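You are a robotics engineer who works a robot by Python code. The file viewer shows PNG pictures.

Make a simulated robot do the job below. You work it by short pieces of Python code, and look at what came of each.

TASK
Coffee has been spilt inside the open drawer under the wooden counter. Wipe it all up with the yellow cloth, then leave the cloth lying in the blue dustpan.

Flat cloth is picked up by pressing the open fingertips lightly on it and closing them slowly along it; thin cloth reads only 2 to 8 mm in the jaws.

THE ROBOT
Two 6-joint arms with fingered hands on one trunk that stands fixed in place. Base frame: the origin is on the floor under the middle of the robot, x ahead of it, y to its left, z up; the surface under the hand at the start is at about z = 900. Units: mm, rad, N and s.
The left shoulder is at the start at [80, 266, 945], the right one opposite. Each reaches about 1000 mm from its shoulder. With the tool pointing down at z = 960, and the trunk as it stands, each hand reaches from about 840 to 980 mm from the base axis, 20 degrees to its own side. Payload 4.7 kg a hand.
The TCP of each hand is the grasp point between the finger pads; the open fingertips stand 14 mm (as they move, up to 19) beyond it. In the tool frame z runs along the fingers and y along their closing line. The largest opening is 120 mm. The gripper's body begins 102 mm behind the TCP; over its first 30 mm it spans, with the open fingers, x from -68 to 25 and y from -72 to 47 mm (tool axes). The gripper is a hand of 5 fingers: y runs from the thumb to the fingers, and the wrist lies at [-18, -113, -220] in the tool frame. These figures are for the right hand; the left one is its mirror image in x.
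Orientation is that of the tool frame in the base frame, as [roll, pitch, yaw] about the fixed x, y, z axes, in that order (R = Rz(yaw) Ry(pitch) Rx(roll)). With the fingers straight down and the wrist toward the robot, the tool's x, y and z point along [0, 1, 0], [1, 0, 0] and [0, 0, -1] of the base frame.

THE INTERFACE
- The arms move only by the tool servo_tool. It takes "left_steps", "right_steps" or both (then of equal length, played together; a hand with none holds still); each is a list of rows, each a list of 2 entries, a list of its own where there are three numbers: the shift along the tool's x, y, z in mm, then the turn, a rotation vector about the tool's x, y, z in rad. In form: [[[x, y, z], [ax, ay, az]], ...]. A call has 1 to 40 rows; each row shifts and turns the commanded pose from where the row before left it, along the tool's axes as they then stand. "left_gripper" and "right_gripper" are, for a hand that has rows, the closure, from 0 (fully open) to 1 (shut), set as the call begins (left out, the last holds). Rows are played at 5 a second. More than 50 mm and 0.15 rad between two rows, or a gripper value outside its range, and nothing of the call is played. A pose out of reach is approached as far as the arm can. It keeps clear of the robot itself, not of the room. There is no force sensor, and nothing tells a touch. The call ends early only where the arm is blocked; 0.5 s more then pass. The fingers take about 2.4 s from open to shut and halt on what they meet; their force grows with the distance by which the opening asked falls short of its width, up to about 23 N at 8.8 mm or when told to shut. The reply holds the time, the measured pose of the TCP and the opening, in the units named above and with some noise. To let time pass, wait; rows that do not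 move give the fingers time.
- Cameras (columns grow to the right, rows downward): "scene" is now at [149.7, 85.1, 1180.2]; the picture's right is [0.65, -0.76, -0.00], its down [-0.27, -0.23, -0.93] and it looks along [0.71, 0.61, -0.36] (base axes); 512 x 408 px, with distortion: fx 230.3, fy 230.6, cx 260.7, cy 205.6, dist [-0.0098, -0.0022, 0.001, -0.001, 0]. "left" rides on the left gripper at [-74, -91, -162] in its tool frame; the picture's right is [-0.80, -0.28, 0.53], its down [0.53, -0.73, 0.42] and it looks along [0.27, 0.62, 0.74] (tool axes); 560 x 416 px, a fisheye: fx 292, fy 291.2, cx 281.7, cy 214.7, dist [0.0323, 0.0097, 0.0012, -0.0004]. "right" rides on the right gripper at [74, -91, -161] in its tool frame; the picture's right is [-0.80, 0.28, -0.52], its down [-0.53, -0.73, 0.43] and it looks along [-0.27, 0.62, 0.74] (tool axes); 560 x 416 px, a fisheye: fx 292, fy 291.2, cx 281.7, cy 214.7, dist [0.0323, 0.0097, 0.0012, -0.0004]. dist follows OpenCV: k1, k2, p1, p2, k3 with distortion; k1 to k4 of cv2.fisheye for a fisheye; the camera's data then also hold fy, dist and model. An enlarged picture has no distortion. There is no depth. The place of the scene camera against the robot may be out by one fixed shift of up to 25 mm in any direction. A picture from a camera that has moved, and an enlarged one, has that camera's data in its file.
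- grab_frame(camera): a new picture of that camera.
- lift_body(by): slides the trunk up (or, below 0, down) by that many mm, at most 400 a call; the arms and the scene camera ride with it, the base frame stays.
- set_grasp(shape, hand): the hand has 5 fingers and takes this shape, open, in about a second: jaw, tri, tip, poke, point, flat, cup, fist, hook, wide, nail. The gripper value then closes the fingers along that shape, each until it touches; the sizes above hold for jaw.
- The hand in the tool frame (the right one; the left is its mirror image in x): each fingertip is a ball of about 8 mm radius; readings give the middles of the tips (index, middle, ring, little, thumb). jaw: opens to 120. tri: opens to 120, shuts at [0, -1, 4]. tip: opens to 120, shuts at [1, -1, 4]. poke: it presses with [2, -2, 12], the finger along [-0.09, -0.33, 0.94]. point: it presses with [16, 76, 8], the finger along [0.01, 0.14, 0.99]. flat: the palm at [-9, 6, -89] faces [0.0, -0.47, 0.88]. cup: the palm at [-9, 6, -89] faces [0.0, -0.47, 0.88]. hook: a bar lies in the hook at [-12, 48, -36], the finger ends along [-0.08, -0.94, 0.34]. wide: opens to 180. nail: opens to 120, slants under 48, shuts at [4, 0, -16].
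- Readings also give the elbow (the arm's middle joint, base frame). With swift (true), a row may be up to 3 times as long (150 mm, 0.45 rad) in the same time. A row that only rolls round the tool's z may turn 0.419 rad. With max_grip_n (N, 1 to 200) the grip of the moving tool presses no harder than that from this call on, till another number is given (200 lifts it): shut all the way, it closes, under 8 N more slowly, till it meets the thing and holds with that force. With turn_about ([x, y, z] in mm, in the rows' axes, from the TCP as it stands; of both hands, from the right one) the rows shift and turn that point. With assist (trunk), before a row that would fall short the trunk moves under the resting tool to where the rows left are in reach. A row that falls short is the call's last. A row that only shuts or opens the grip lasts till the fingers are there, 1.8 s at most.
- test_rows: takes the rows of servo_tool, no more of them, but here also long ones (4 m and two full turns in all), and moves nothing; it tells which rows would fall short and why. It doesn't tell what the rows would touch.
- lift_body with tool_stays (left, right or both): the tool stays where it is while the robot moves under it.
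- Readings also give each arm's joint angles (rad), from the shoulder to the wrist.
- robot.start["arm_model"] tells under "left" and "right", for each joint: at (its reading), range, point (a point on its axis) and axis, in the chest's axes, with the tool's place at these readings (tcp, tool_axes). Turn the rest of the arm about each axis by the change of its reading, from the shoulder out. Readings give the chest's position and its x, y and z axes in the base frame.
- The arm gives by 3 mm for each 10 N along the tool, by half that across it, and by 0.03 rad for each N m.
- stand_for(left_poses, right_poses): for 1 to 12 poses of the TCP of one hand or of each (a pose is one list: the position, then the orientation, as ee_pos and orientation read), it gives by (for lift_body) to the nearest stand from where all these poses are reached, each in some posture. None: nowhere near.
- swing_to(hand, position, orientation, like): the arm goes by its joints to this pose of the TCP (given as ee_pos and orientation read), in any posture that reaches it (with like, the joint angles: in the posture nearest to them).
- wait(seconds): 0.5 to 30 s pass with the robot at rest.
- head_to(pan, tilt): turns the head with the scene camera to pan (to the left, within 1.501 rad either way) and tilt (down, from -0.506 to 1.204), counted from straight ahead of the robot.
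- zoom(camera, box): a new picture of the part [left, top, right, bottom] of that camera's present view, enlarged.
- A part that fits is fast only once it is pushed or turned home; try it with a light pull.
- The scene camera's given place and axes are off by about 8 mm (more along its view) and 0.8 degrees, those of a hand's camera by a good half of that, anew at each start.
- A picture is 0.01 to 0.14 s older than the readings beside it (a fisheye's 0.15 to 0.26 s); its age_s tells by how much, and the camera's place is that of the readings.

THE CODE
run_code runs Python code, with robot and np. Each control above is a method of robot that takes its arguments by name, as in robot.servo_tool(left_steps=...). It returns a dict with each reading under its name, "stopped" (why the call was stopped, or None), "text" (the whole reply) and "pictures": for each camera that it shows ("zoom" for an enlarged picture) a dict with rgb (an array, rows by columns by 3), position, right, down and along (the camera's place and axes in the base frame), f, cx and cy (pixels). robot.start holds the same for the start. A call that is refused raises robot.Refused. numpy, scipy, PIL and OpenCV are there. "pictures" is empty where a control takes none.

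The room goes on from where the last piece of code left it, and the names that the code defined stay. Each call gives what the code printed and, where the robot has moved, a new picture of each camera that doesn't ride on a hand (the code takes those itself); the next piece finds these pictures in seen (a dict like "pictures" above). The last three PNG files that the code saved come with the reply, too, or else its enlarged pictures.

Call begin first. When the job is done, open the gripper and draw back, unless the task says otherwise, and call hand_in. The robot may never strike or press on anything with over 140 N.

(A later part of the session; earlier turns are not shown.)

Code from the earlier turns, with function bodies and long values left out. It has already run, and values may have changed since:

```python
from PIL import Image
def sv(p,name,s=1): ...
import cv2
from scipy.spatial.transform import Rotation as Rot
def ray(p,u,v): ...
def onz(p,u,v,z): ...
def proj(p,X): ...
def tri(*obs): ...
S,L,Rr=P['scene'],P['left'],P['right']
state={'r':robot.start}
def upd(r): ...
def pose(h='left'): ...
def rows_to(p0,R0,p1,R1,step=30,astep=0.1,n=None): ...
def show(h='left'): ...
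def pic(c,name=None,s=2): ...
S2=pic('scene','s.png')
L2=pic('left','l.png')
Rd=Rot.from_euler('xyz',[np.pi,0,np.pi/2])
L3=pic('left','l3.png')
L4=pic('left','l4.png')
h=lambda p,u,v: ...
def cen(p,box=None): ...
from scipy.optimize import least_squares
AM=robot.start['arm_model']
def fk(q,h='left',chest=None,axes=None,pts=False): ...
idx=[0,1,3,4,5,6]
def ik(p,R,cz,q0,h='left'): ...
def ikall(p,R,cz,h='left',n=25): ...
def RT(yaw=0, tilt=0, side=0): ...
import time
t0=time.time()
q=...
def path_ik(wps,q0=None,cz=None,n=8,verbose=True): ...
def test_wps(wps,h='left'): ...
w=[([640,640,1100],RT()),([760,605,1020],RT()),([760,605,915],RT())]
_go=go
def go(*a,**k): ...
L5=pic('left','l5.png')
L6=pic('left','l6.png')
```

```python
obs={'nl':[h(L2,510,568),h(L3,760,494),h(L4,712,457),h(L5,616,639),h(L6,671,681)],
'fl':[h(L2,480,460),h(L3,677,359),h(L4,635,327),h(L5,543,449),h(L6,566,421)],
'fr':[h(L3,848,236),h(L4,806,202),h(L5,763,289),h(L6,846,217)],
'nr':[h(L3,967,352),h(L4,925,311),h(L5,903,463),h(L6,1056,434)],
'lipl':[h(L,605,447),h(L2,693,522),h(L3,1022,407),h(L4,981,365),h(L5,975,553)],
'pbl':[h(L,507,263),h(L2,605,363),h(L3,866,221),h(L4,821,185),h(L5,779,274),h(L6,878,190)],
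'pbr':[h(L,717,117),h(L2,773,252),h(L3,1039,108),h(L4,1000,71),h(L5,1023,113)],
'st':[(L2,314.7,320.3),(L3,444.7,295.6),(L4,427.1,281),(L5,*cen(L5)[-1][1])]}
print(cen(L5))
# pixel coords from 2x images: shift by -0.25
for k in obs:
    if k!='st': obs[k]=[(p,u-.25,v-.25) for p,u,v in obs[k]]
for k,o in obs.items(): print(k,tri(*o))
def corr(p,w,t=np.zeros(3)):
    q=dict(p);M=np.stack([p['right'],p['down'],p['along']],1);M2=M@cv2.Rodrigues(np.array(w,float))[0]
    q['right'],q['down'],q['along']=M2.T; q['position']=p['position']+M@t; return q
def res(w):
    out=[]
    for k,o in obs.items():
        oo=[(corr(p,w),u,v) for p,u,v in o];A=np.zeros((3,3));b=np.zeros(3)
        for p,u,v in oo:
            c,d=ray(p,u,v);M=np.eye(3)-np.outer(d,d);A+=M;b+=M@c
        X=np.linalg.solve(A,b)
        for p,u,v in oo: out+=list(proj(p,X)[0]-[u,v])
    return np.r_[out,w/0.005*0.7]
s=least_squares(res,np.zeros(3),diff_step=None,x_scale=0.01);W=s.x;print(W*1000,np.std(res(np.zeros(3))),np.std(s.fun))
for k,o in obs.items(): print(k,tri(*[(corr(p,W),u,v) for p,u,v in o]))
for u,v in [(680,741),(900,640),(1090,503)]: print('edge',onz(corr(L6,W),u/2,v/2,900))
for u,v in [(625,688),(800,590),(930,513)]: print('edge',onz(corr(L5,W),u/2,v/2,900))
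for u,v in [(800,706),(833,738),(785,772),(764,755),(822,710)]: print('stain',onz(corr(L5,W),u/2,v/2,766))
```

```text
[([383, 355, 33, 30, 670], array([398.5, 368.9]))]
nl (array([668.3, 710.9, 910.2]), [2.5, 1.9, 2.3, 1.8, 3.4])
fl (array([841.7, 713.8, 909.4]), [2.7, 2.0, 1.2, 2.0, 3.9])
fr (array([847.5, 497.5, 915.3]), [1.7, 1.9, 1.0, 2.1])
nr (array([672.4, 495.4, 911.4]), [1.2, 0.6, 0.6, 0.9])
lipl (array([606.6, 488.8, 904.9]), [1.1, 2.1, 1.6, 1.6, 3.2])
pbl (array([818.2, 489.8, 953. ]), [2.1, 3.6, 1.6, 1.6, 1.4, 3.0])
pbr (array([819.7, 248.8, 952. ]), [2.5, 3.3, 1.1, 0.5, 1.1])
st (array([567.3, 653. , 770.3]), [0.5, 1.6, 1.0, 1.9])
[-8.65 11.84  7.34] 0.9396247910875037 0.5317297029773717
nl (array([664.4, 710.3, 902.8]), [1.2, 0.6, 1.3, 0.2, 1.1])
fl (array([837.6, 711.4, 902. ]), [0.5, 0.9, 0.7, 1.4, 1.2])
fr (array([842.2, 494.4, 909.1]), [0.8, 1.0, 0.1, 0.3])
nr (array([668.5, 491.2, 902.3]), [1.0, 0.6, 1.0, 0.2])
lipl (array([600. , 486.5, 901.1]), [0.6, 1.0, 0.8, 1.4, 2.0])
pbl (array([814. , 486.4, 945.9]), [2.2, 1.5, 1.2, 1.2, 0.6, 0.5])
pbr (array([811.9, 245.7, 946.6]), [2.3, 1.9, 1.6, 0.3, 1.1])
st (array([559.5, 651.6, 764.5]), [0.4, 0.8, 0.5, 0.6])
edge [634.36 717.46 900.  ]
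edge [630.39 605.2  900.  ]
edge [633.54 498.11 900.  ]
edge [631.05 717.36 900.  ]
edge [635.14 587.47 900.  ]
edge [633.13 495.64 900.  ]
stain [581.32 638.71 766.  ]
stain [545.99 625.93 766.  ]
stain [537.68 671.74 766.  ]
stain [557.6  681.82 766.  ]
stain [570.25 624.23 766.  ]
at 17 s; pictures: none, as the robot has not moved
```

```python
go([753,600,980],RT())
Z=[[0,0,0],[0,0,0]]
prof=[]
for g in [0.1,0.2,0.3,0.4,0.5,0.6,0.7,0.8,0.9,1.0]:
    r=upd(robot.servo_tool(left_steps=[Z],left_gripper=g))
    ft=np.array(r['left_fingertips']);prof.append((g,r['left_opening'],ft))
    print(g,r['left_opening'],ft.tolist(),r['left_ee_pos'])
pic('left','shut.png')
r=upd(robot.servo_tool(left_steps=[Z]*3,left_gripper=0.15));show()
pic('left','l.png');
```

```text
left [753.2, 599.3, 980.5] [3.137, -0.004, 1.576] open 119.9 q [0.831, 0.974, 0.0, 1.255, 0.892, -1.522, -0.026] elb [356.6, 580.0, 1035.5] chest [6.0, 2.4, 1141.7] t 18.3
0.1 109.9 [[-6.8, 62.0, 4.7], [13.3, 63.8, 4.9], [33.0, 63.4, -0.2], [50.8, 62.1, -20.0], [-0.5, -63.4, 4.0]] [753.5, 598.6, 981.1]
0.2 95.8 [[-7.4, 52.6, 6.0], [12.3, 54.0, 5.1], [33.6, 56.8, -0.2], [51.1, 57.0, -16.7], [0.4, -51.2, 4.9]] [753.5, 598.7, 981.2]
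0.3 82.7 [[-6.3, 48.8, 4.7], [12.6, 50.1, 5.0], [31.7, 50.3, 0.1], [51.6, 53.2, -16.3], [0.0, -51.5, 4.1]] [753.5, 598.7, 981.1]
0.4 71.9 [[-6.5, 43.7, 4.2], [13.2, 45.9, 5.3], [32.4, 45.1, -0.8], [49.9, 46.6, -13.6], [-0.2, -46.1, 3.3]] [753.5, 598.7, 981.1]
0.5 59.1 [[-6.5, 37.9, 4.2], [13.3, 38.5, 5.8], [31.7, 39.1, -0.3], [50.1, 41.9, -14.6], [-0.3, -38.6, 2.7]] [753.5, 598.7, 981.1]
0.6 47.1 [[-6.9, 31.7, 4.4], [12.4, 33.0, 5.5], [32.0, 33.1, 0.4], [49.6, 35.3, -14.2], [0.0, -32.7, 3.8]] [753.5, 598.7, 981.1]
0.7 34.0 [[-6.6, 26.6, 5.4], [12.9, 26.7, 4.9], [31.3, 27.5, 0.0], [49.4, 30.2, -14.1], [0.1, -25.4, 3.3]] [753.5, 598.7, 981.1]
0.8 24.0 [[-6.4, 19.6, 5.1], [12.6, 19.5, 5.5], [32.4, 21.9, -0.2], [50.6, 24.3, -14.4], [-0.2, -20.9, 2.1]] [753.5, 598.7, 981.1]
0.9 10.0 [[-6.7, 14.6, 5.7], [12.5, 13.6, 4.7], [33.1, 14.8, -0.5], [50.0, 16.8, -14.8], [-0.2, -16.0, 4.7]] [753.5, 598.7, 981.1]
1.0 0.1 [[-6.6, 6.3, 4.9], [13.2, 4.6, 4.1], [32.6, 5.6, 0.0], [50.7, 7.7, -14.0], [1.4, -3.3, 2.7]] [753.5, 598.7, 981.1]
left [753.5, 598.7, 981.2] [3.137, -0.004, 1.576] open 102.5 q [0.831, 0.974, 0.0, 1.255, 0.892, -1.522, -0.026] elb [355.7, 577.6, 1036.4] chest [6.2, 2.3, 1141.7] t 31.7
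at 32 s; pictures: scene, shut.png, l.png
```

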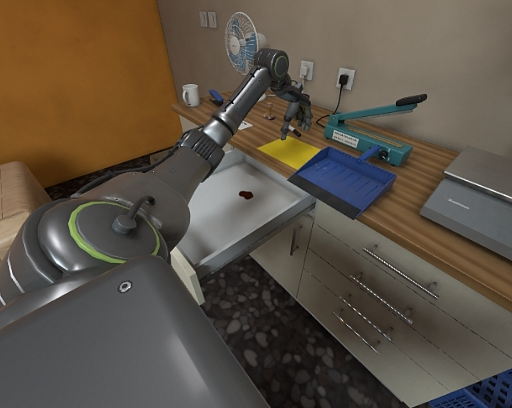

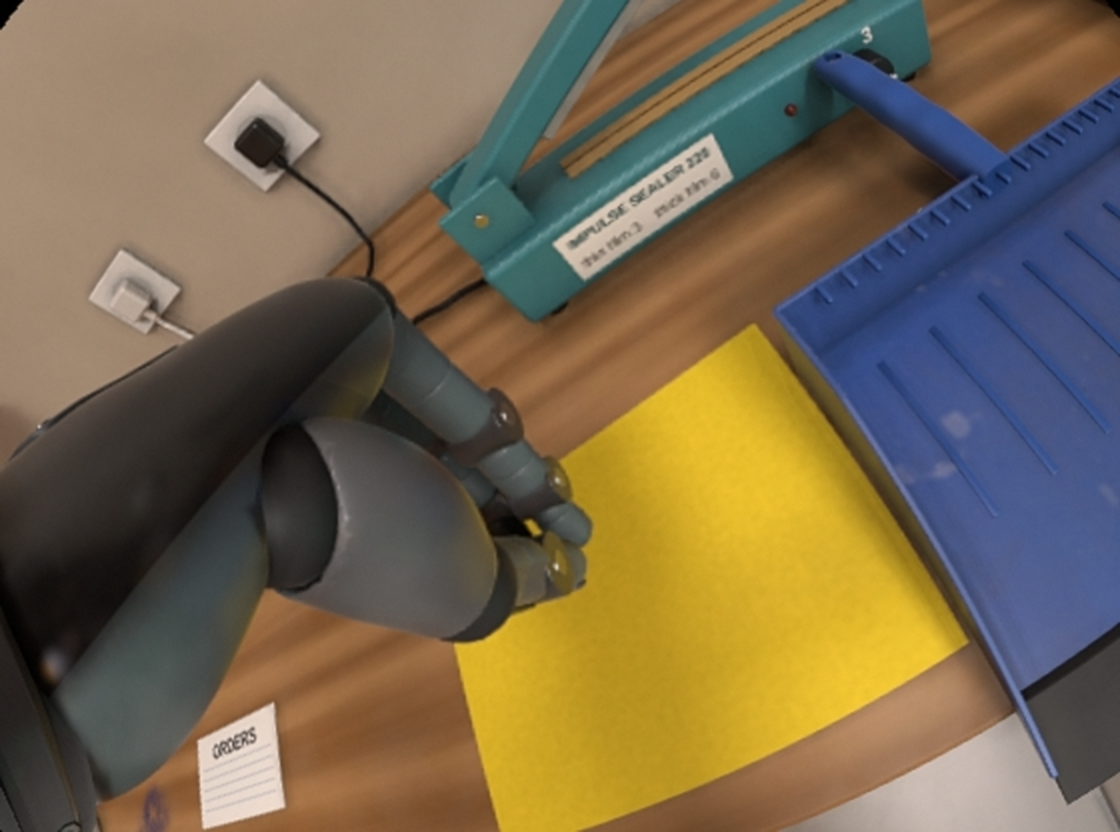

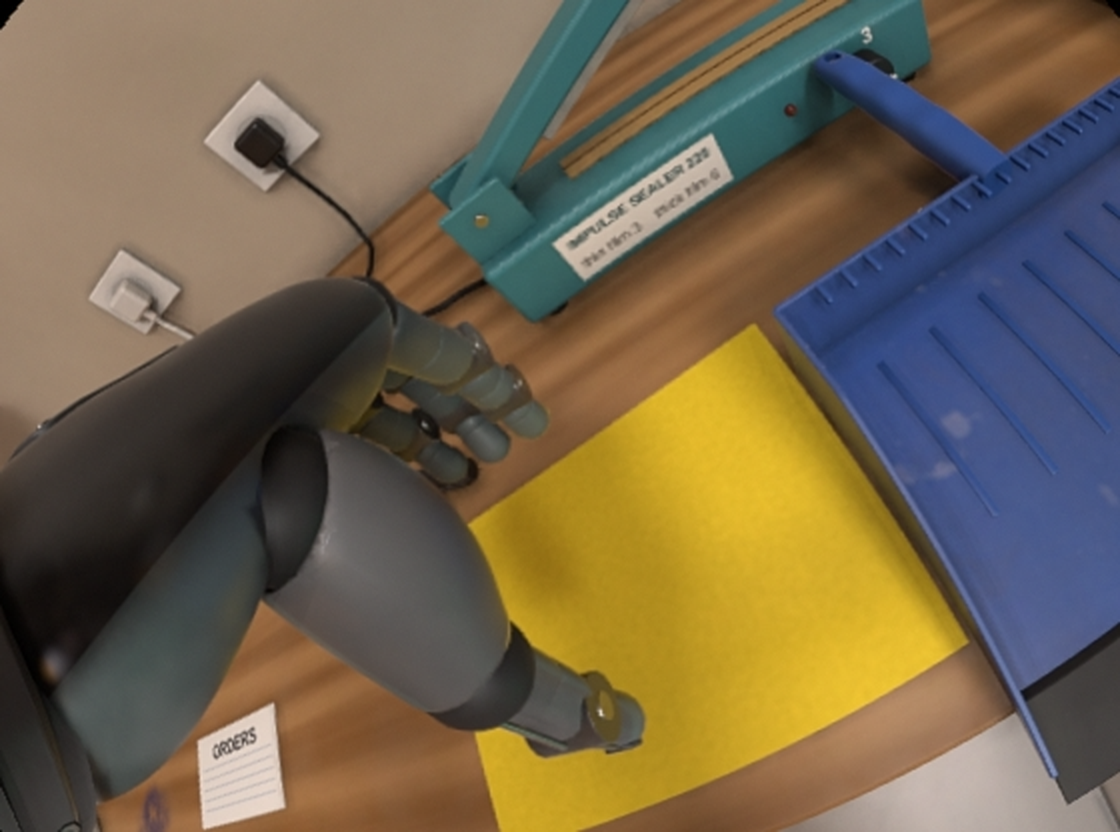

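```python
upd(robot.servo_tool(left_steps=[Z]*2,left_gripper=0.25))
go([753,598,926],RT(),step=15)
def dstep(d,n=1,**kw):
    p0,R0=pose(); v=R0.inv().apply(np.array(d,float)/n)
    return upd(robot.servo_tool(left_steps=[[v.tolist(),[0,0,0]]]*n,**kw))
z0=pose()[0][2];c=z0
for i in range(7):
    r=dstep([0,0,-2]);c-=2
    ft=np.array(r['left_fingertips'])
    print(round(c,1),r['left_ee_pos'],r['left_orientation'],round(r['left_ee_pos'][2]-c,1),ft[:,2],r['left_opening'])
    if r['left_ee_pos'][2]-c>1.8:break
pic('left','l.png');
```

```text
left [752.6, 600.8, 925.0] [3.139, -0.001, 1.567] open 89.9 q [0.747, 0.942, 0.0, 1.257, 0.887, -1.44, -0.045] elb [340.8, 579.0, 1006.0] chest [6.2, 2.3, 1141.7] t 34.3
923.0 [752.9, 600.5, 923.5] [3.139, -0.001, 1.567] 0.5 [  5.    4.6   0.3 -14.9   3.6] 89.9
921.0 [752.2, 600.3, 920.2] [3.139, -0.001, 1.565] -0.8 [  5.    4.6   0.3 -14.9   3.6] 89.9
919.0 [751.7, 599.2, 918.8] [3.139, -0.001, 1.565] -0.2 [  5.    4.6   0.3 -14.9   3.6] 89.9
917.0 [753.9, 599.1, 918.1] [3.139, -0.001, 1.567] 1.1 [  5.    4.6   0.3 -14.9   3.6] 89.9
915.0 [753.2, 600.6, 914.4] [3.139, -0.001, 1.567] -0.6 [  5.    4.6   0.3 -14.9   3.6] 89.9
913.0 [753.5, 599.4, 914.1] [3.137, -0.003, 1.567] 1.1 [  5.    4.6   0.3 -14.9   3.6] 90.0
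911.0 [752.8, 599.4, 915.2] [3.133, -0.003, 1.568] 4.2 [  5.    4.9   0.3 -14.9   3.5] 90.3
at 38 s; pictures: scene, l.png
```

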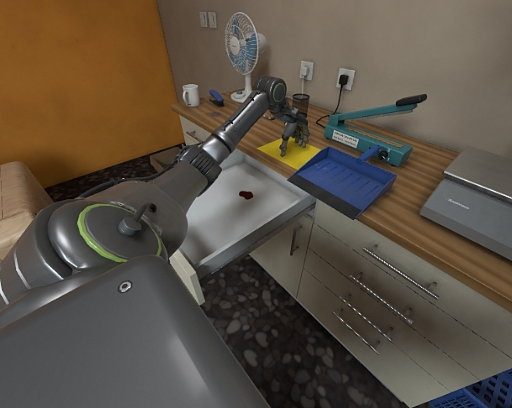

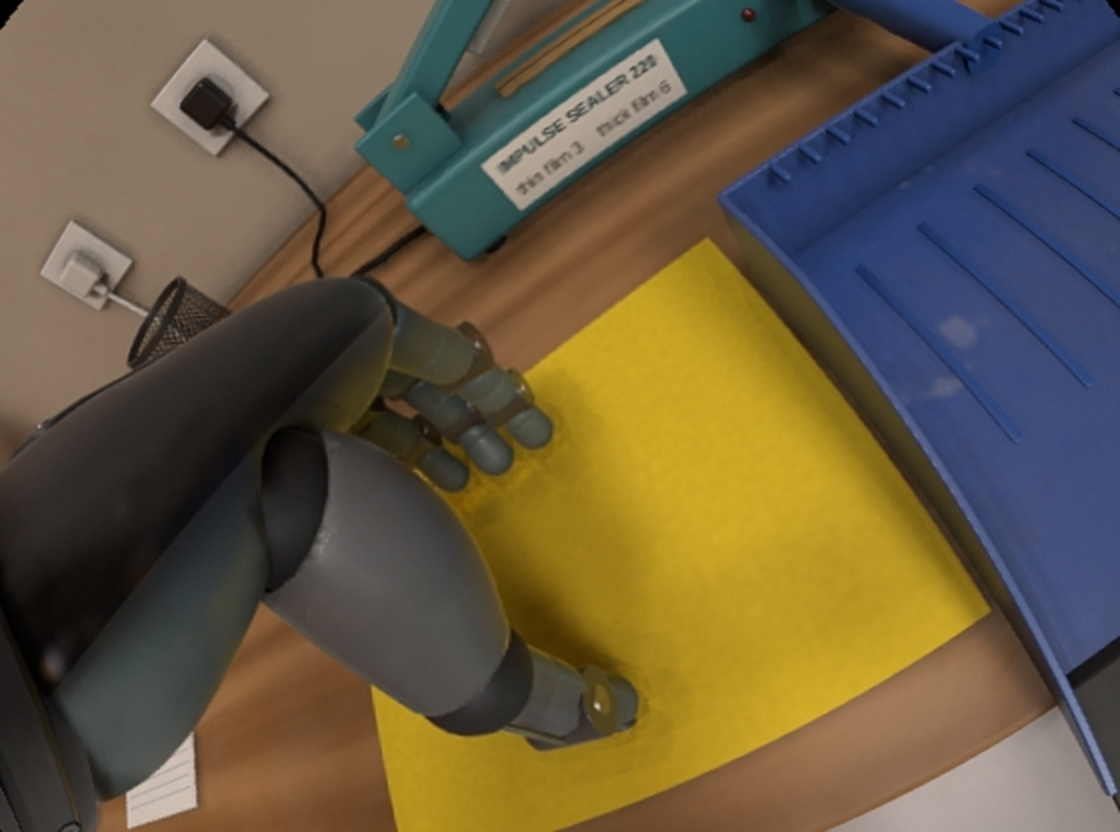

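```python
for g in [0.33,0.41,0.5,0.58]:
    r=upd(robot.servo_tool(left_steps=[Z],left_gripper=g))
    print(g,r['left_opening'],r['left_fingertips'],r['left_ee_pos'],r['left_orientation'])
pic('left','l.png');
```

```text
0.33 61.6 [[-7.0, 38.5, 5.1], [12.9, 43.7, 4.0], [33.0, 43.8, -0.1], [50.8, 42.9, -13.7], [-0.2, -34.2, 3.2]] [752.7, 599.0, 915.2] [3.138, -0.005, 1.565]
0.41 72.5 [[-7.6, 44.5, 5.5], [12.9, 45.3, 4.6], [33.0, 43.8, -0.1], [50.6, 47.4, -14.5], [0.2, -47.3, 2.9]] [753.1, 598.9, 914.9] [3.136, -0.005, 1.565]
0.5 52.4 [[-7.2, 33.2, 3.8], [12.8, 37.1, 3.7], [33.0, 35.5, 0.1], [50.2, 38.8, -14.4], [-1.1, -27.3, 2.2]] [754.3, 599.3, 912.9] [3.136, -0.003, 1.565]
0.58 48.1 [[-7.3, 31.4, 5.0], [12.8, 33.0, 4.4], [33.4, 30.5, -0.1], [50.1, 32.3, -13.9], [0.4, -32.2, 2.9]] [752.5, 598.8, 914.2] [3.136, -0.005, 1.565]
at 43 s; pictures: scene, l.png
```

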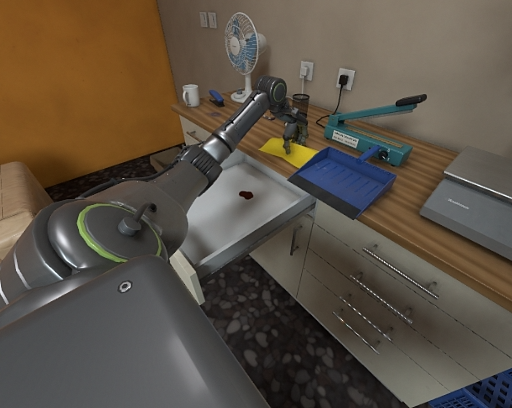

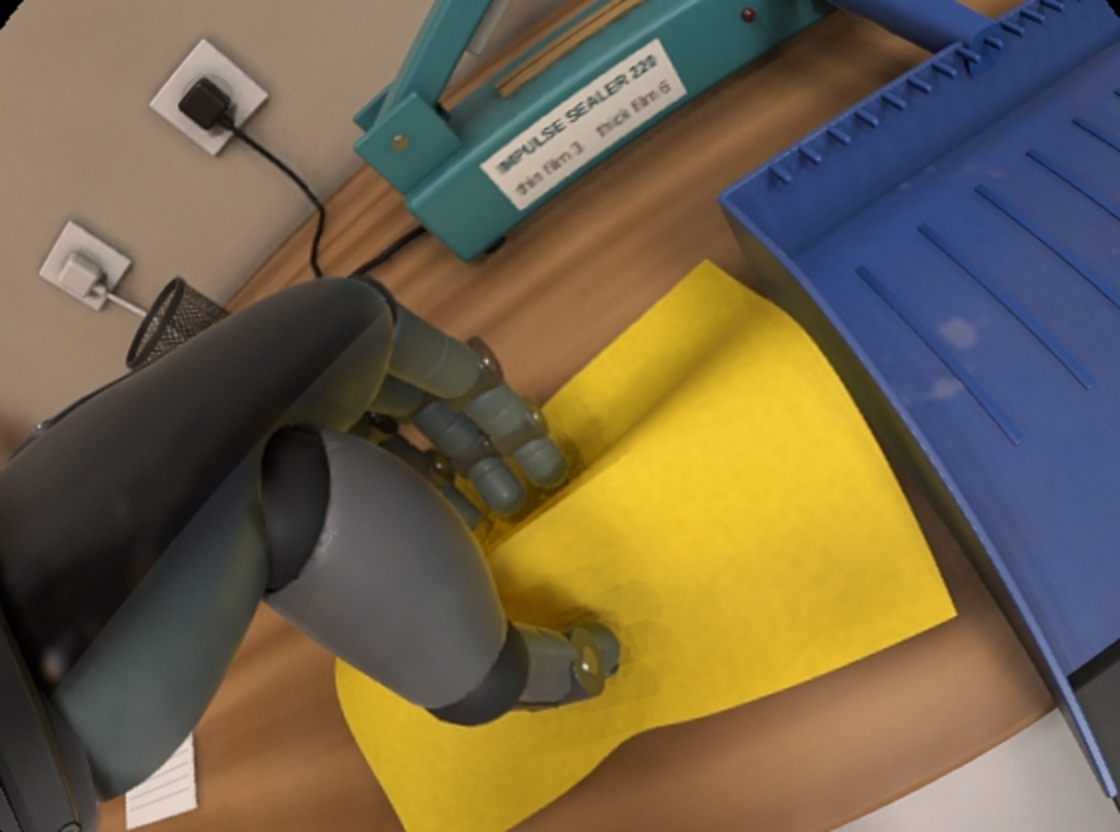

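```python
for g in [0.8,1.0]:
    r=upd(robot.servo_tool(left_steps=[Z]*(1 if g<1 else 5),left_gripper=g))
    print(g,r['left_opening'],r['left_fingertips'],r['left_ee_pos'],r['left_orientation'])
pic('left','l.png');
z=robot.zoom(camera='scene',box=[240,100,350,190]); sv(z['pictures']['zoom'],'z1.png',1.5)
```

```text
0.8 18.8 [[-5.4, 13.1, 2.0], [12.6, 15.2, 2.4], [33.0, 13.6, 0.2], [49.6, 15.7, -14.8], [-0.8, -5.7, -1.9]] [755.1, 598.4, 913.7] [3.135, -0.001, 1.566]
1.0 3.8 [[-8.3, 11.0, 3.3], [13.0, 7.3, 3.1], [32.5, 4.8, 0.2], [50.3, 7.7, -14.2], [-0.8, -5.6, 2.1]] [754.0, 599.1, 915.9] [3.135, -0.001, 1.566]
at 47 s; pictures: scene, l.png, z1.png
```

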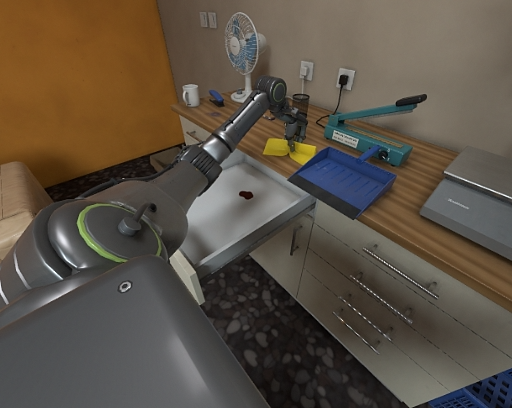

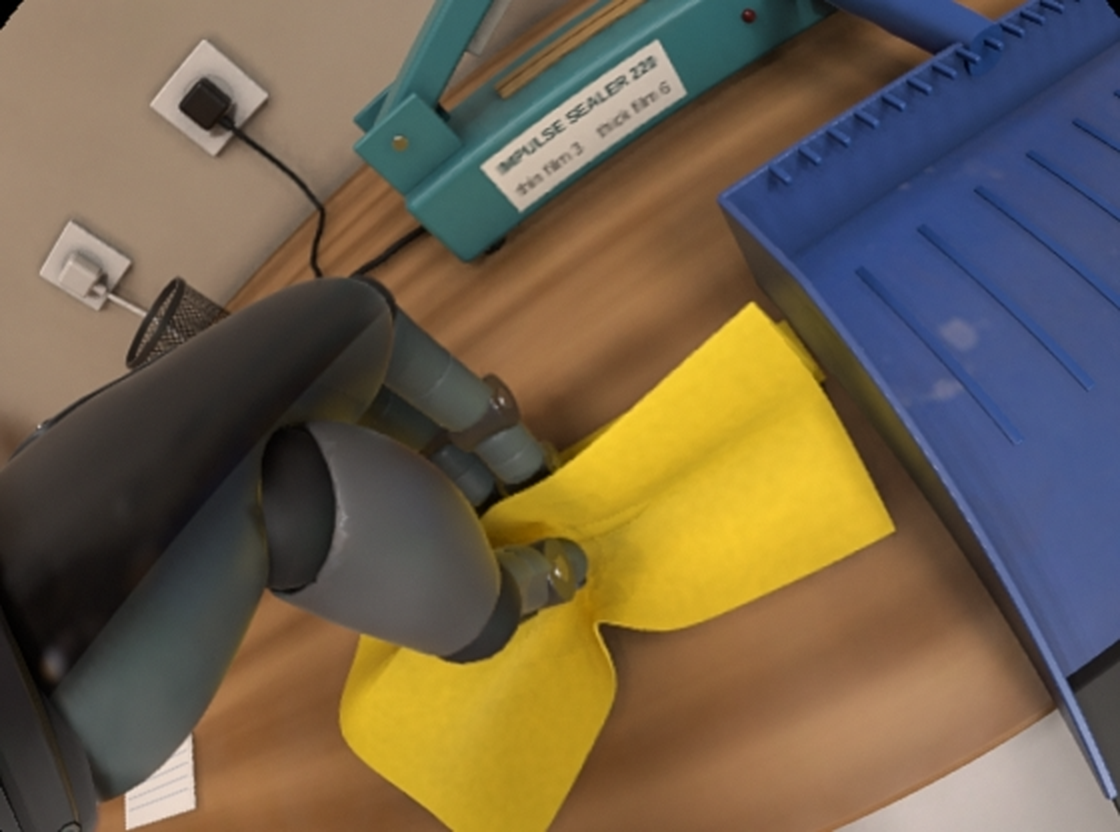

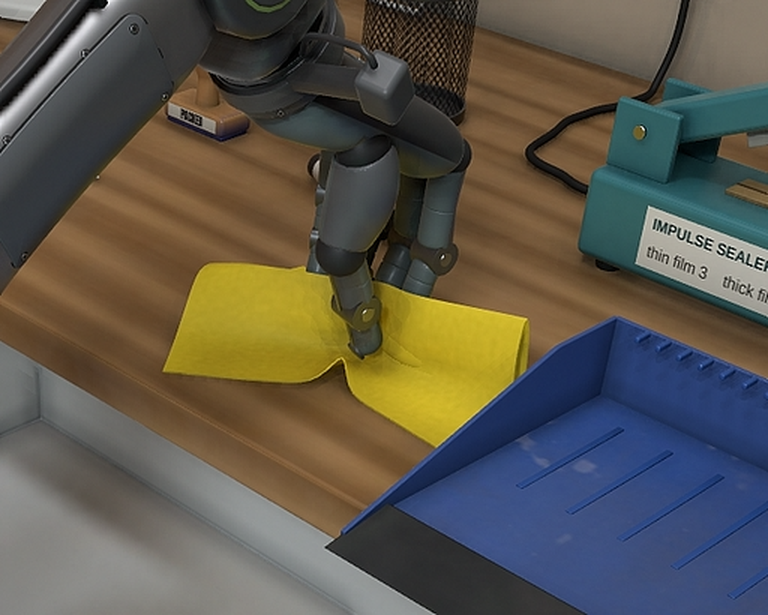

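```python
dstep([0,3,24],n=4)
go([745,630,1040],RT(),step=15)
robot.wait(seconds=0.5)
pic('left','l.png');
z=robot.zoom(camera='scene',box=[220,70,350,190]); sv(z['pictures']['zoom'],'z1.png',1.5)
```

```text
left [746.4, 631.5, 1041.0] [3.141, 0.003, 1.576] open 0.1 q [0.941, 1.04, 0.0, 1.138, 0.935, -1.58, -0.106] elb [361.7, 584.9, 1084.4] chest [5.6, 3.3, 1143.4] t 50.0
at 50 s; pictures: scene, l.png, z1.png
```

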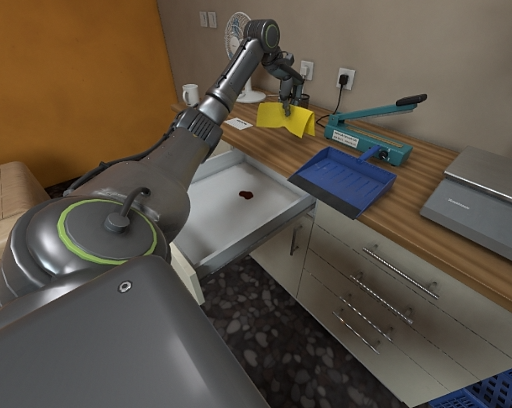

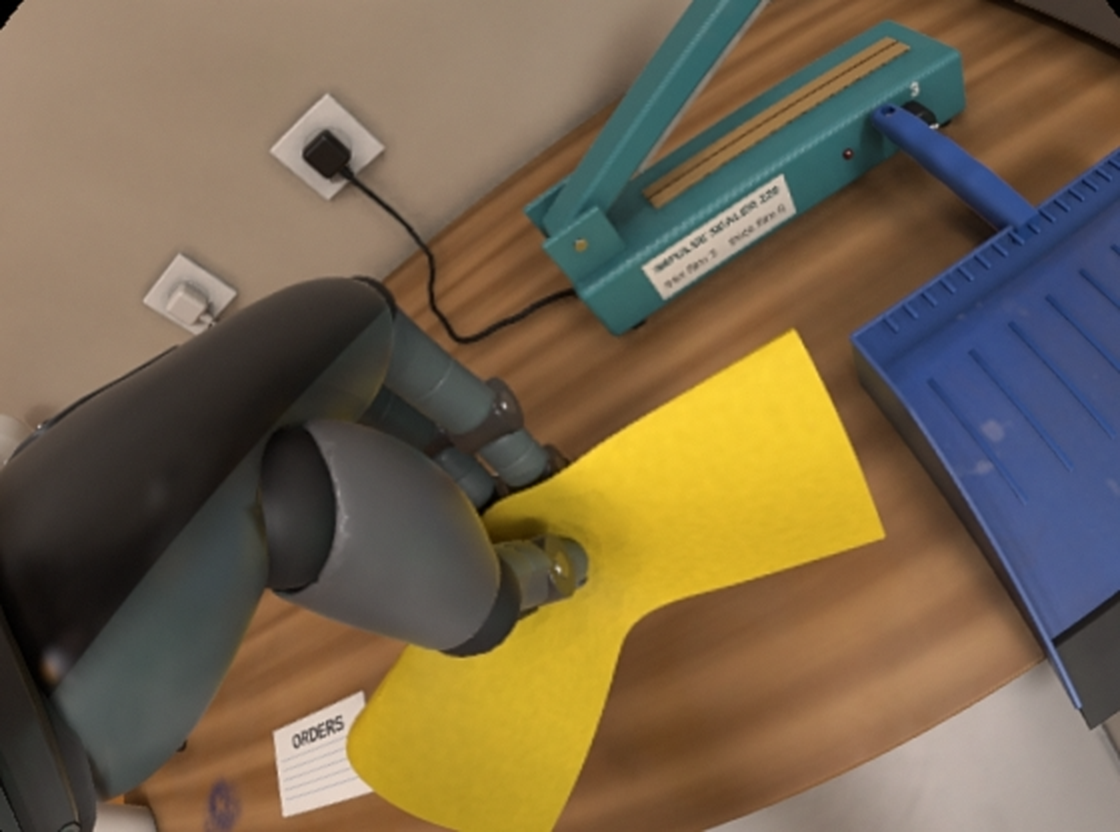

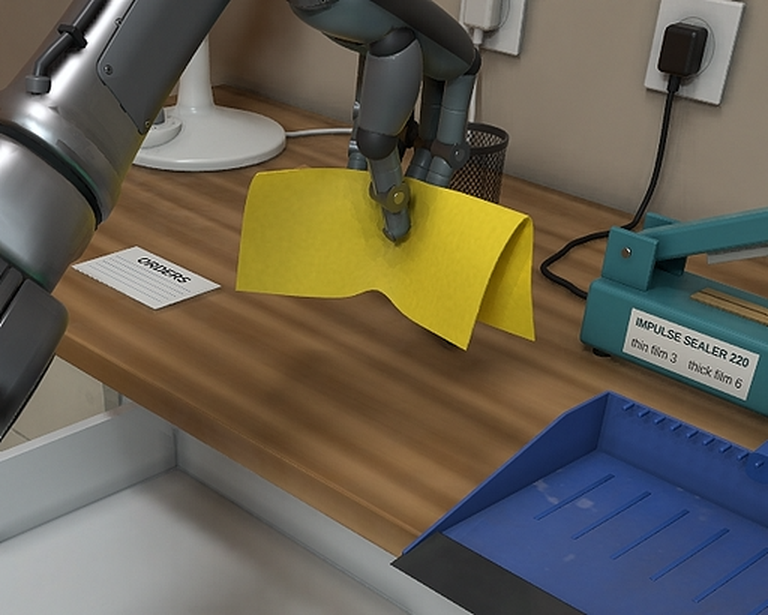

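```python
off=np.array([-7,-17,-16])
for n,a,b in [('front top left',(111,458),(247,355)),('front top right',(257,651),(392,540)),('back left floor',(417,424),(488,321)),('right wall front top',(259,653),(392,537)),('left wall front top',(136,480),(268,374))]:
    X,e=tri(h(S,*a),h(S2,*b));print(n,X+off,e)
for u,v in [(700,660),(770,830)]: print('left floor edge',onz(corr(L3,W),u/2,v/2,764))
for u,v in [(1010,430),(1110,540)]: print('right floor edge',onz(corr(L4,W),u/2,v/2,764))
w=[([560,652,1020],RT()),([545,652,880],RT(tilt=0.1)),([555,652,778],RT(tilt=0.1)),([560,720,778],RT(tilt=0.1)),([560,590,778],RT(tilt=0.1))]
path_ik(w,n=3); print(test_wps(w))
```

```text
front top left [208.6 920.4 861.4] [1.3, 1.3]
front top right [213.3 405.  857.3] [0.7, 0.7]
back left floor [691.7 837.  785.7] [0.3, 0.3]
right wall front top [218.5 422.4 838.5] [1.4, 1.4]
left wall front top [224.1 887.3 830. ] [0.9, 0.9]
left floor edge [593.75 854.72 764.  ]
left floor edge [403.03 857.12 764.  ]
right floor edge [581.43 450.9  764.  ]
right floor edge [440.18 438.   764.  ]
[ 684.  638. 1034.] [ 0.75  1.17  0.    1.36  1.1  -1.55  0.02] 0.0 [ 298.  631. 1074.]
[ 622.  645. 1027.] [ 0.53  1.35  0.    1.54  1.29 -1.43  0.12] 0.0 [ 218.  671. 1097.]
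[ 560.  652. 1020.] [ 0.19  1.64  0.    1.68  1.56 -1.1   0.19] 0.0 [ 125.  692. 1183.]
[555. 652. 973.] [ 0.04  1.65  0.    1.73  1.52 -0.92  0.22] 0.0 [ 108.  694. 1180.]
[550. 652. 927.] [-0.05  1.61  0.    1.77  1.44 -0.81  0.25] 0.0 [  96.  696. 1157.]
[545. 652. 880.] [-0.11  1.52  0.    1.78  1.32 -0.75  0.26] 0.0 [  85.  696. 1120.]
[548. 652. 846.] [-0.08  1.41  0.    1.76  1.25 -0.79  0.23] 0.0 [  87.  691. 1073.]
[552. 652. 812.] [-0.05  1.31  0.    1.72  1.18 -0.82  0.18] 0.0 [  90.  682. 1033.]
[555. 652. 778.] [-0.04  1.22  0.    1.68  1.13 -0.83  0.13] 0.0 [ 93. 670. 997.]
[557. 675. 778.] [-0.03  1.23  0.    1.61  1.2  -0.81  0.04] 0.0 [  95.  672. 1002.]
[558. 697. 778.] [-0.01  1.24  0.    1.54  1.28 -0.8  -0.05] 0.0 [  99.  673. 1005.]
[560. 720. 778.] [ 0.01  1.24  0.    1.46  1.35 -0.8  -0.15] 0.0 [ 105.  673. 1007.]
[560. 677. 778.] [-0.02  1.23  0.    1.6   1.21 -0.82  0.03] 0.0 [ 99. 671. 999.]
[560. 633. 778.] [-0.02  1.19  0.    1.72  1.07 -0.87  0.18] 0.0 [ 98. 666. 986.]
[560. 590. 778.] [-0.    1.14  0.    1.84  0.95 -0.95  0.29] 0.0 [102. 657. 965.]
every row is in reach
left fingertips at the last pose, as now bent (base frame): [[571.0, 583.0, 774.0], [566.0, 604.0, 776.0], [563.0, 624.0, 779.0], [564.0, 642.0, 793.0], [555.0, 590.0, 776.0]]
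at 50 s; pictures: scene
```

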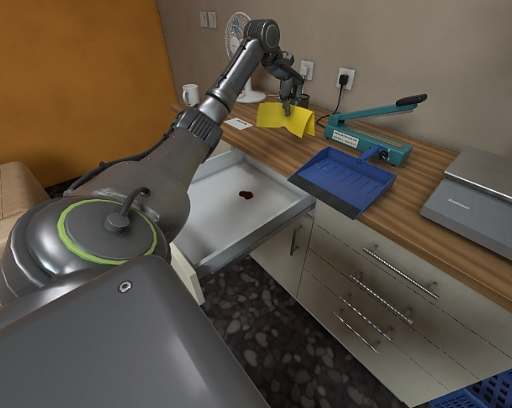

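```python
RW=RT(tilt=0.04)
w=[([620,660,995],RW),([560,670,975],RW),([555,690,850],RW)]
print(test_wps(w))
for p,R in w: go(p,R,step=18)
upd(robot.head_to(pan=0.9,tilt=0.6))
pic('left','l.png');
S3=pic('scene')
c=proj(S3,np.array([560,660,820])-off)[0];print(c)
z=robot.zoom(camera='scene',box=[int(c[0]-80),int(c[1]-70),int(c[0]+80),int(c[1]+58)]); sv(z['pictures']['zoom'],'z1.png',1.5)
```

```text
every row is in reach
left fingertips at the last pose, as now bent (base frame): [[567.0, 683.0, 846.0], [562.0, 704.0, 848.0], [559.0, 724.0, 851.0], [560.0, 742.0, 865.0], [550.0, 690.0, 848.0]]
left [617.0, 662.2, 995.4] [3.101, -0.001, 1.57] open 0.1 q [0.401, 1.401, 0.0, 1.559, 1.346, -1.265, 0.106] elb [184.4, 677.1, 1099.0] chest [5.3, 2.4, 1143.1] t 53.5
left [564.2, 670.2, 977.5] [3.101, 0.0, 1.57] open 0.2 q [0.056, 1.649, 0.0, 1.674, 1.56, -0.932, 0.147] elb [111.7, 689.7, 1179.6] chest [5.1, 2.5, 1143.1] t 55.0
left [553.6, 688.6, 848.2] [3.101, 0.0, 1.57] open 0.2 q [-0.009, 1.407, 0.0, 1.623, 1.367, -0.883, 0.061] elb [100.3, 688.6, 1072.4] chest [4.9, 2.5, 1143.1] t 57.9
[256.83 208.  ]
at 59 s; pictures: scene, l.png, z1.png
```

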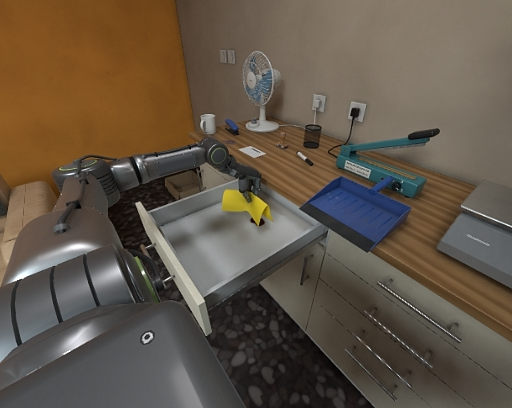

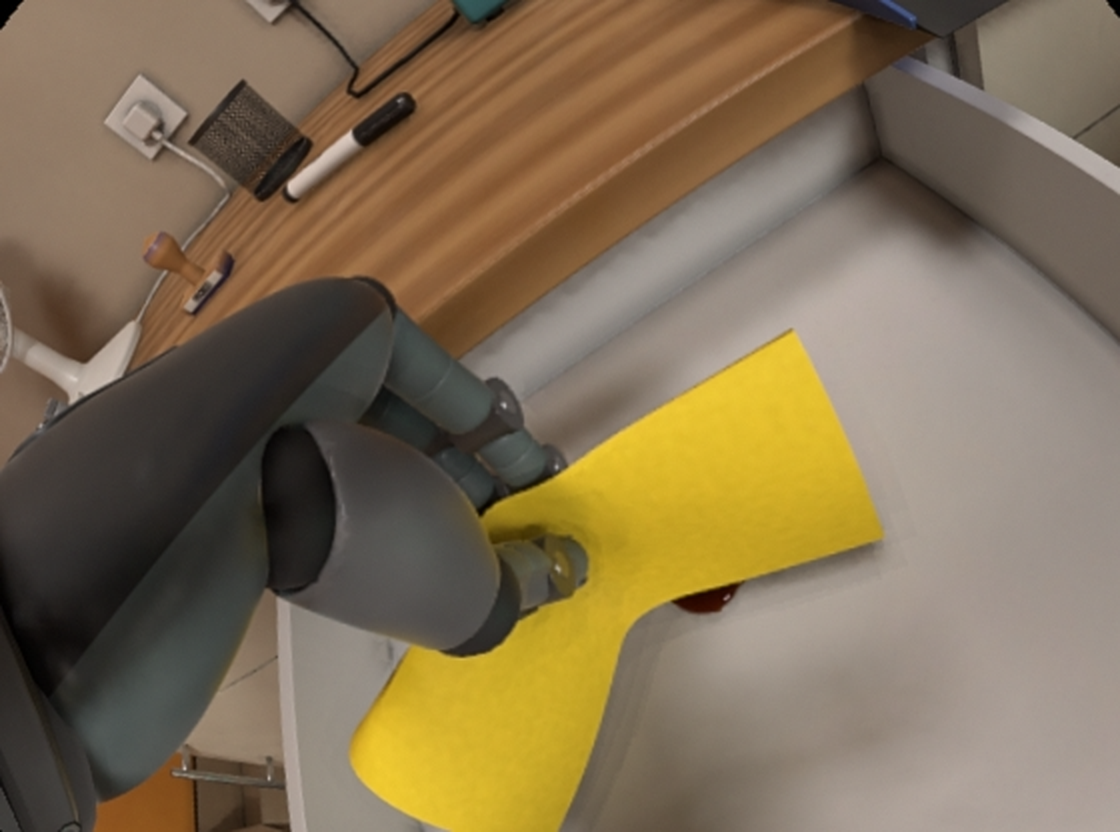

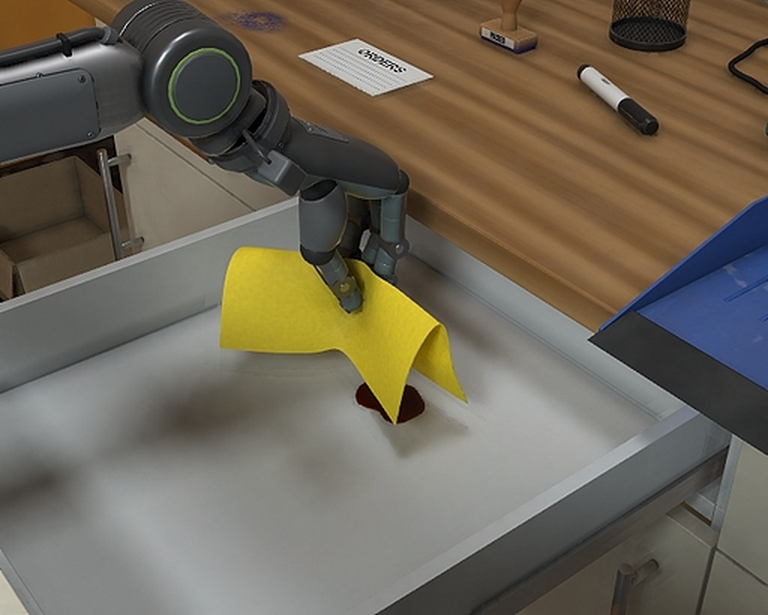

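```python
def look(X=(560,660,790),w=60):
    p=pic('left','l.png');S_=pic('scene')
    c=proj(S_,np.array(X)-off)[0]
    z=robot.zoom(camera='scene',box=[int(c[0]-w),int(c[1]-w*0.8),int(c[0]+w),int(c[1]+w*0.8)]); sv(z['pictures']['zoom'],'z1.png',1.6)
    return p,z['pictures']['zoom']
go([558,712,820],RW,step=12)
go([558,712,794],RW,step=6)
look();
```

```text
left [556.8, 712.4, 818.9] [3.101, 0.0, 1.57] open 0.2 q [0.017, 1.337, 0.0, 1.52, 1.372, -0.888, -0.059] elb [106.2, 680.5, 1042.5] chest [4.9, 2.7, 1143.1] t 60.3
left [557.8, 712.7, 794.4] [3.101, 0.0, 1.57] open 0.2 q [0.026, 1.285, 0.0, 1.499, 1.335, -0.887, -0.082] elb [107.2, 675.4, 1020.6] chest [4.9, 2.6, 1143.1] t 61.8
at 62 s; pictures: scene, l.png, z1.png
```

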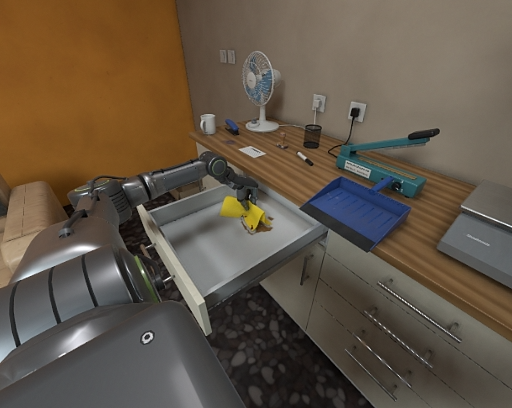

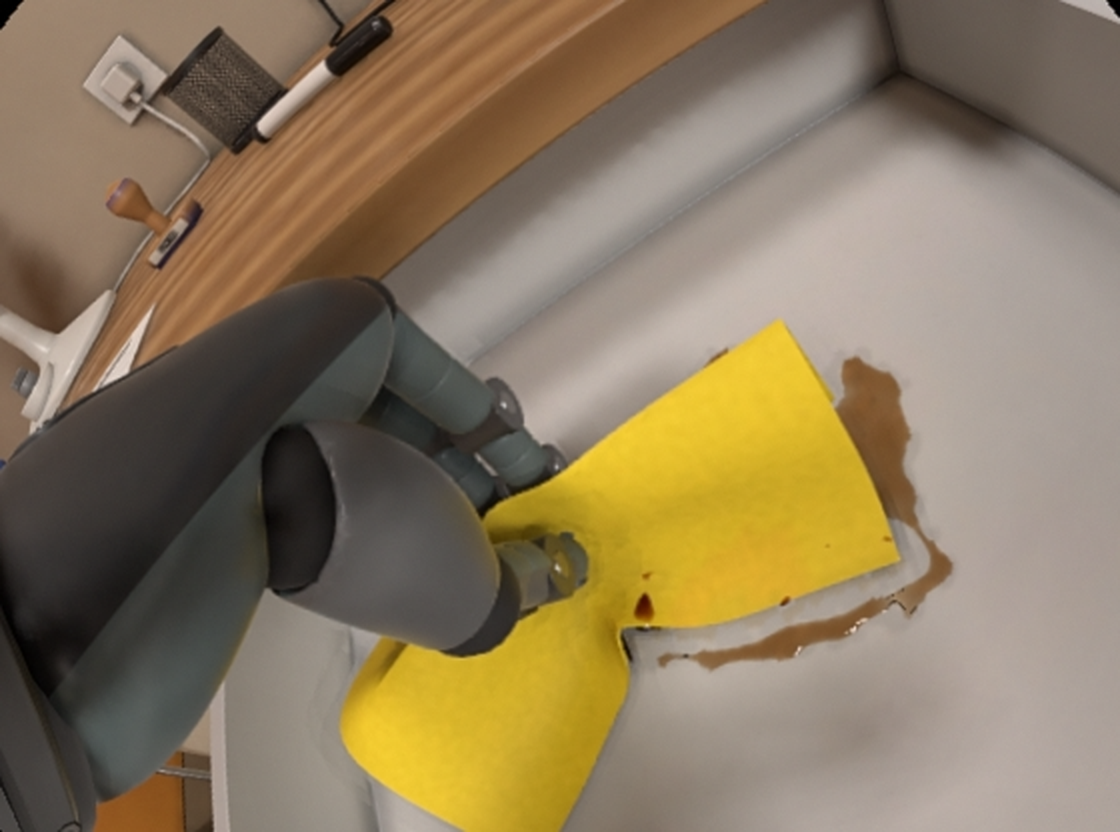

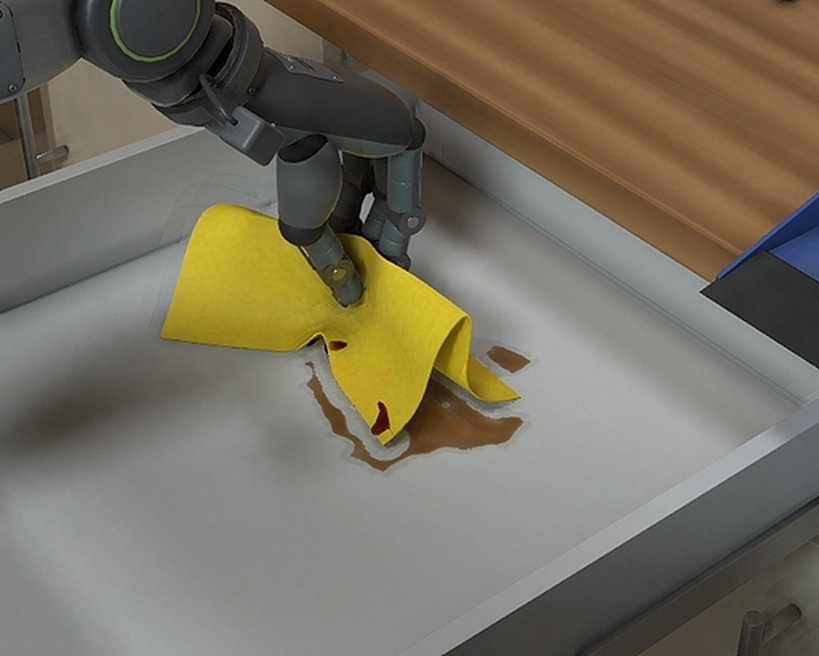

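```python
def topview(p,z=764,x=(400,720),y=(430,870),s=2):
    xs=np.arange(x[1],x[0],-1/s);ys=np.arange(y[1],y[0],-1/s)
    X,Y=np.meshgrid(xs,ys,indexing='ij')
    pts=np.stack([X.ravel(),Y.ravel(),np.full(X.size,z)],1)
    uv=proj(p,pts).reshape(*X.shape,2).astype(np.float32)
    im=cv2.remap(p['rgb'],uv[...,0],uv[...,1],cv2.INTER_CUBIC)
    im=np.ascontiguousarray(im)
    for xx in range(x[0]//50*50+50,x[1],50):
        r_=int((x[1]-xx)*s);cv2.line(im,(0,r_),(12,r_),(0,0,255),1);cv2.putText(im,str(xx),(14,r_+4),0,0.45,(0,0,255),1)
    for yy in range(y[0]//50*50+50,y[1],50):
        c_=int((y[1]-yy)*s);cv2.line(im,(c_,0),(c_,12),(0,0,255),1);cv2.putText(im,str(yy),(c_-14,26),0,0.45,(0,0,255),1)
    return im
upd(robot.wait(seconds=5))
p,z=look()
Image.fromarray(topview(corr(p,W))).save('top.png')
```

```text
at 67 s; pictures: scene, l.png, z1.png, top.png
```

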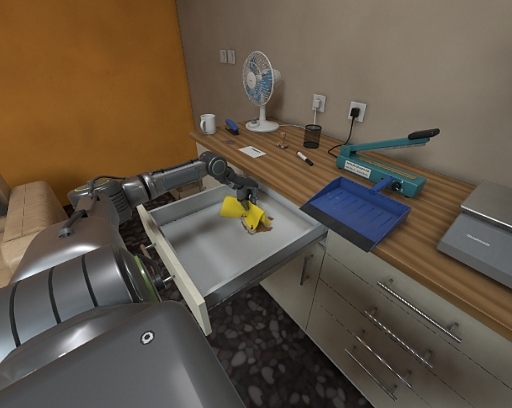

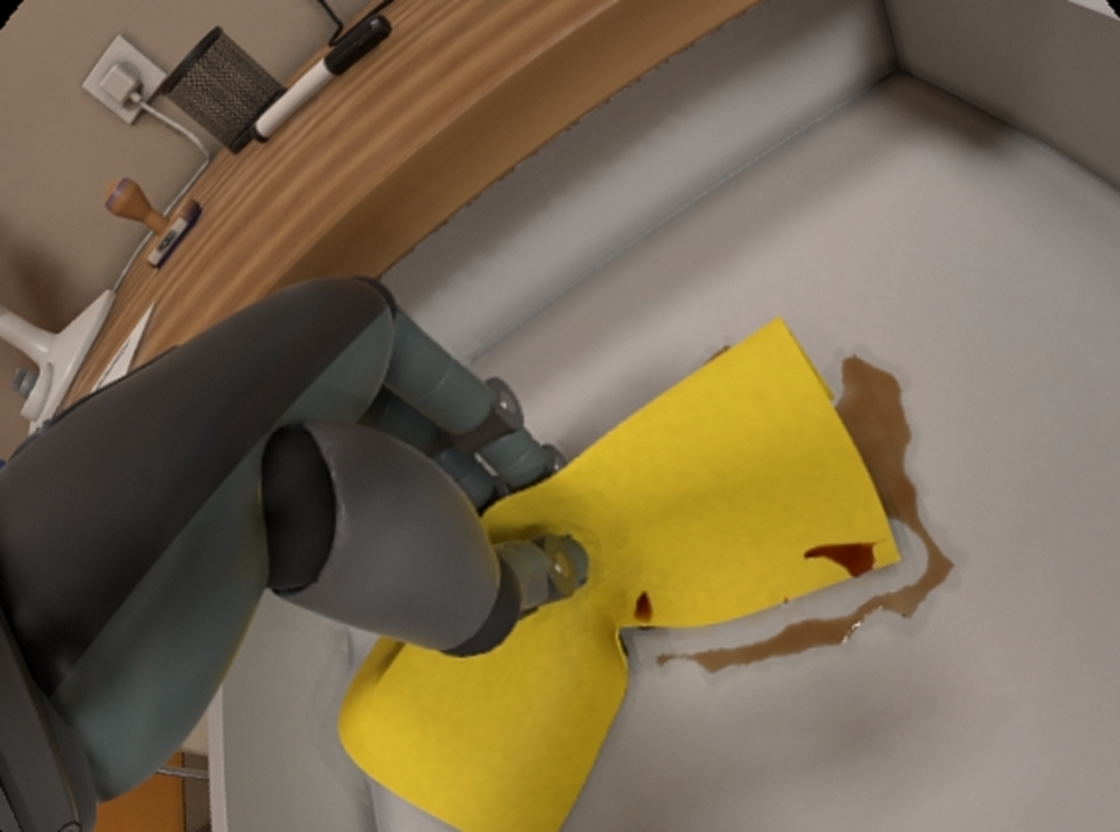

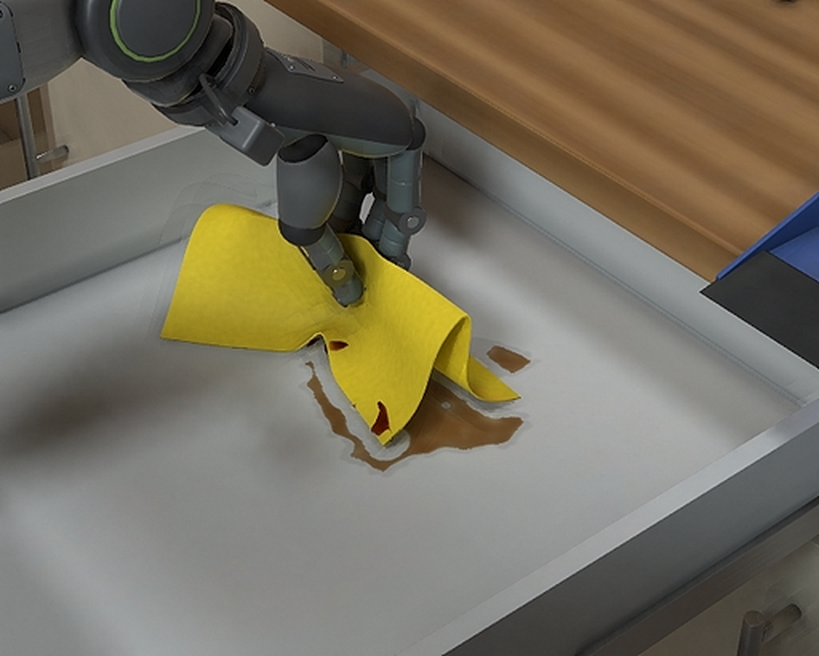

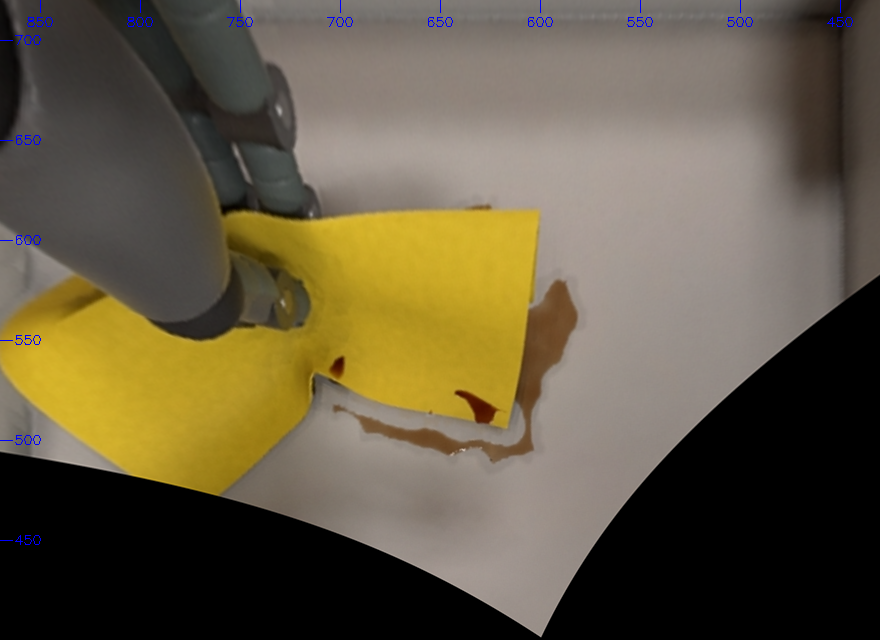

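```python
z0=pose()[0][2];c=z0
r=dstep([0,0,-8],n=4);c-=8
for i in range(7):
    r=dstep([0,0,-2]);c-=2
    ft=np.array(r['left_fingertips'])
    print(round(c,1),r['left_ee_pos'],r['left_orientation'],round(r['left_ee_pos'][2]-c,1),ft[:,2],r['left_opening'])
    if r['left_ee_pos'][2]-c>1.8:break
p,z=look()
Image.fromarray(topview(corr(p,W))).save('top.png')
```

```text
784.4 [559.0, 710.9, 785.2] [3.101, 0.0, 1.57] 0.8 [  5.5   2.4   0.2 -14.5   2. ] 0.2
782.4 [559.2, 712.5, 783.2] [3.101, 0.0, 1.57] 0.8 [  5.5   2.4   0.2 -14.5   2. ] 0.2
780.4 [559.7, 711.6, 781.8] [3.101, 0.0, 1.57] 1.4 [  5.5   2.4   0.2 -14.5   2. ] 0.2
778.4 [559.7, 711.5, 779.2] [3.101, 0.0, 1.57] 0.8 [  5.5   2.4   0.2 -14.5   2. ] 0.2
776.4 [558.4, 712.4, 777.6] [3.101, 0.0, 1.57] 1.2 [  5.5   2.4   0.2 -14.5   2. ] 0.1
774.4 [558.4, 712.7, 777.2] [3.101, 0.0, 1.57] 2.8 [  5.5   2.4   0.2 -14.5   2. ] 0.1
at 72 s; pictures: scene, l.png, z1.png, top.png
```

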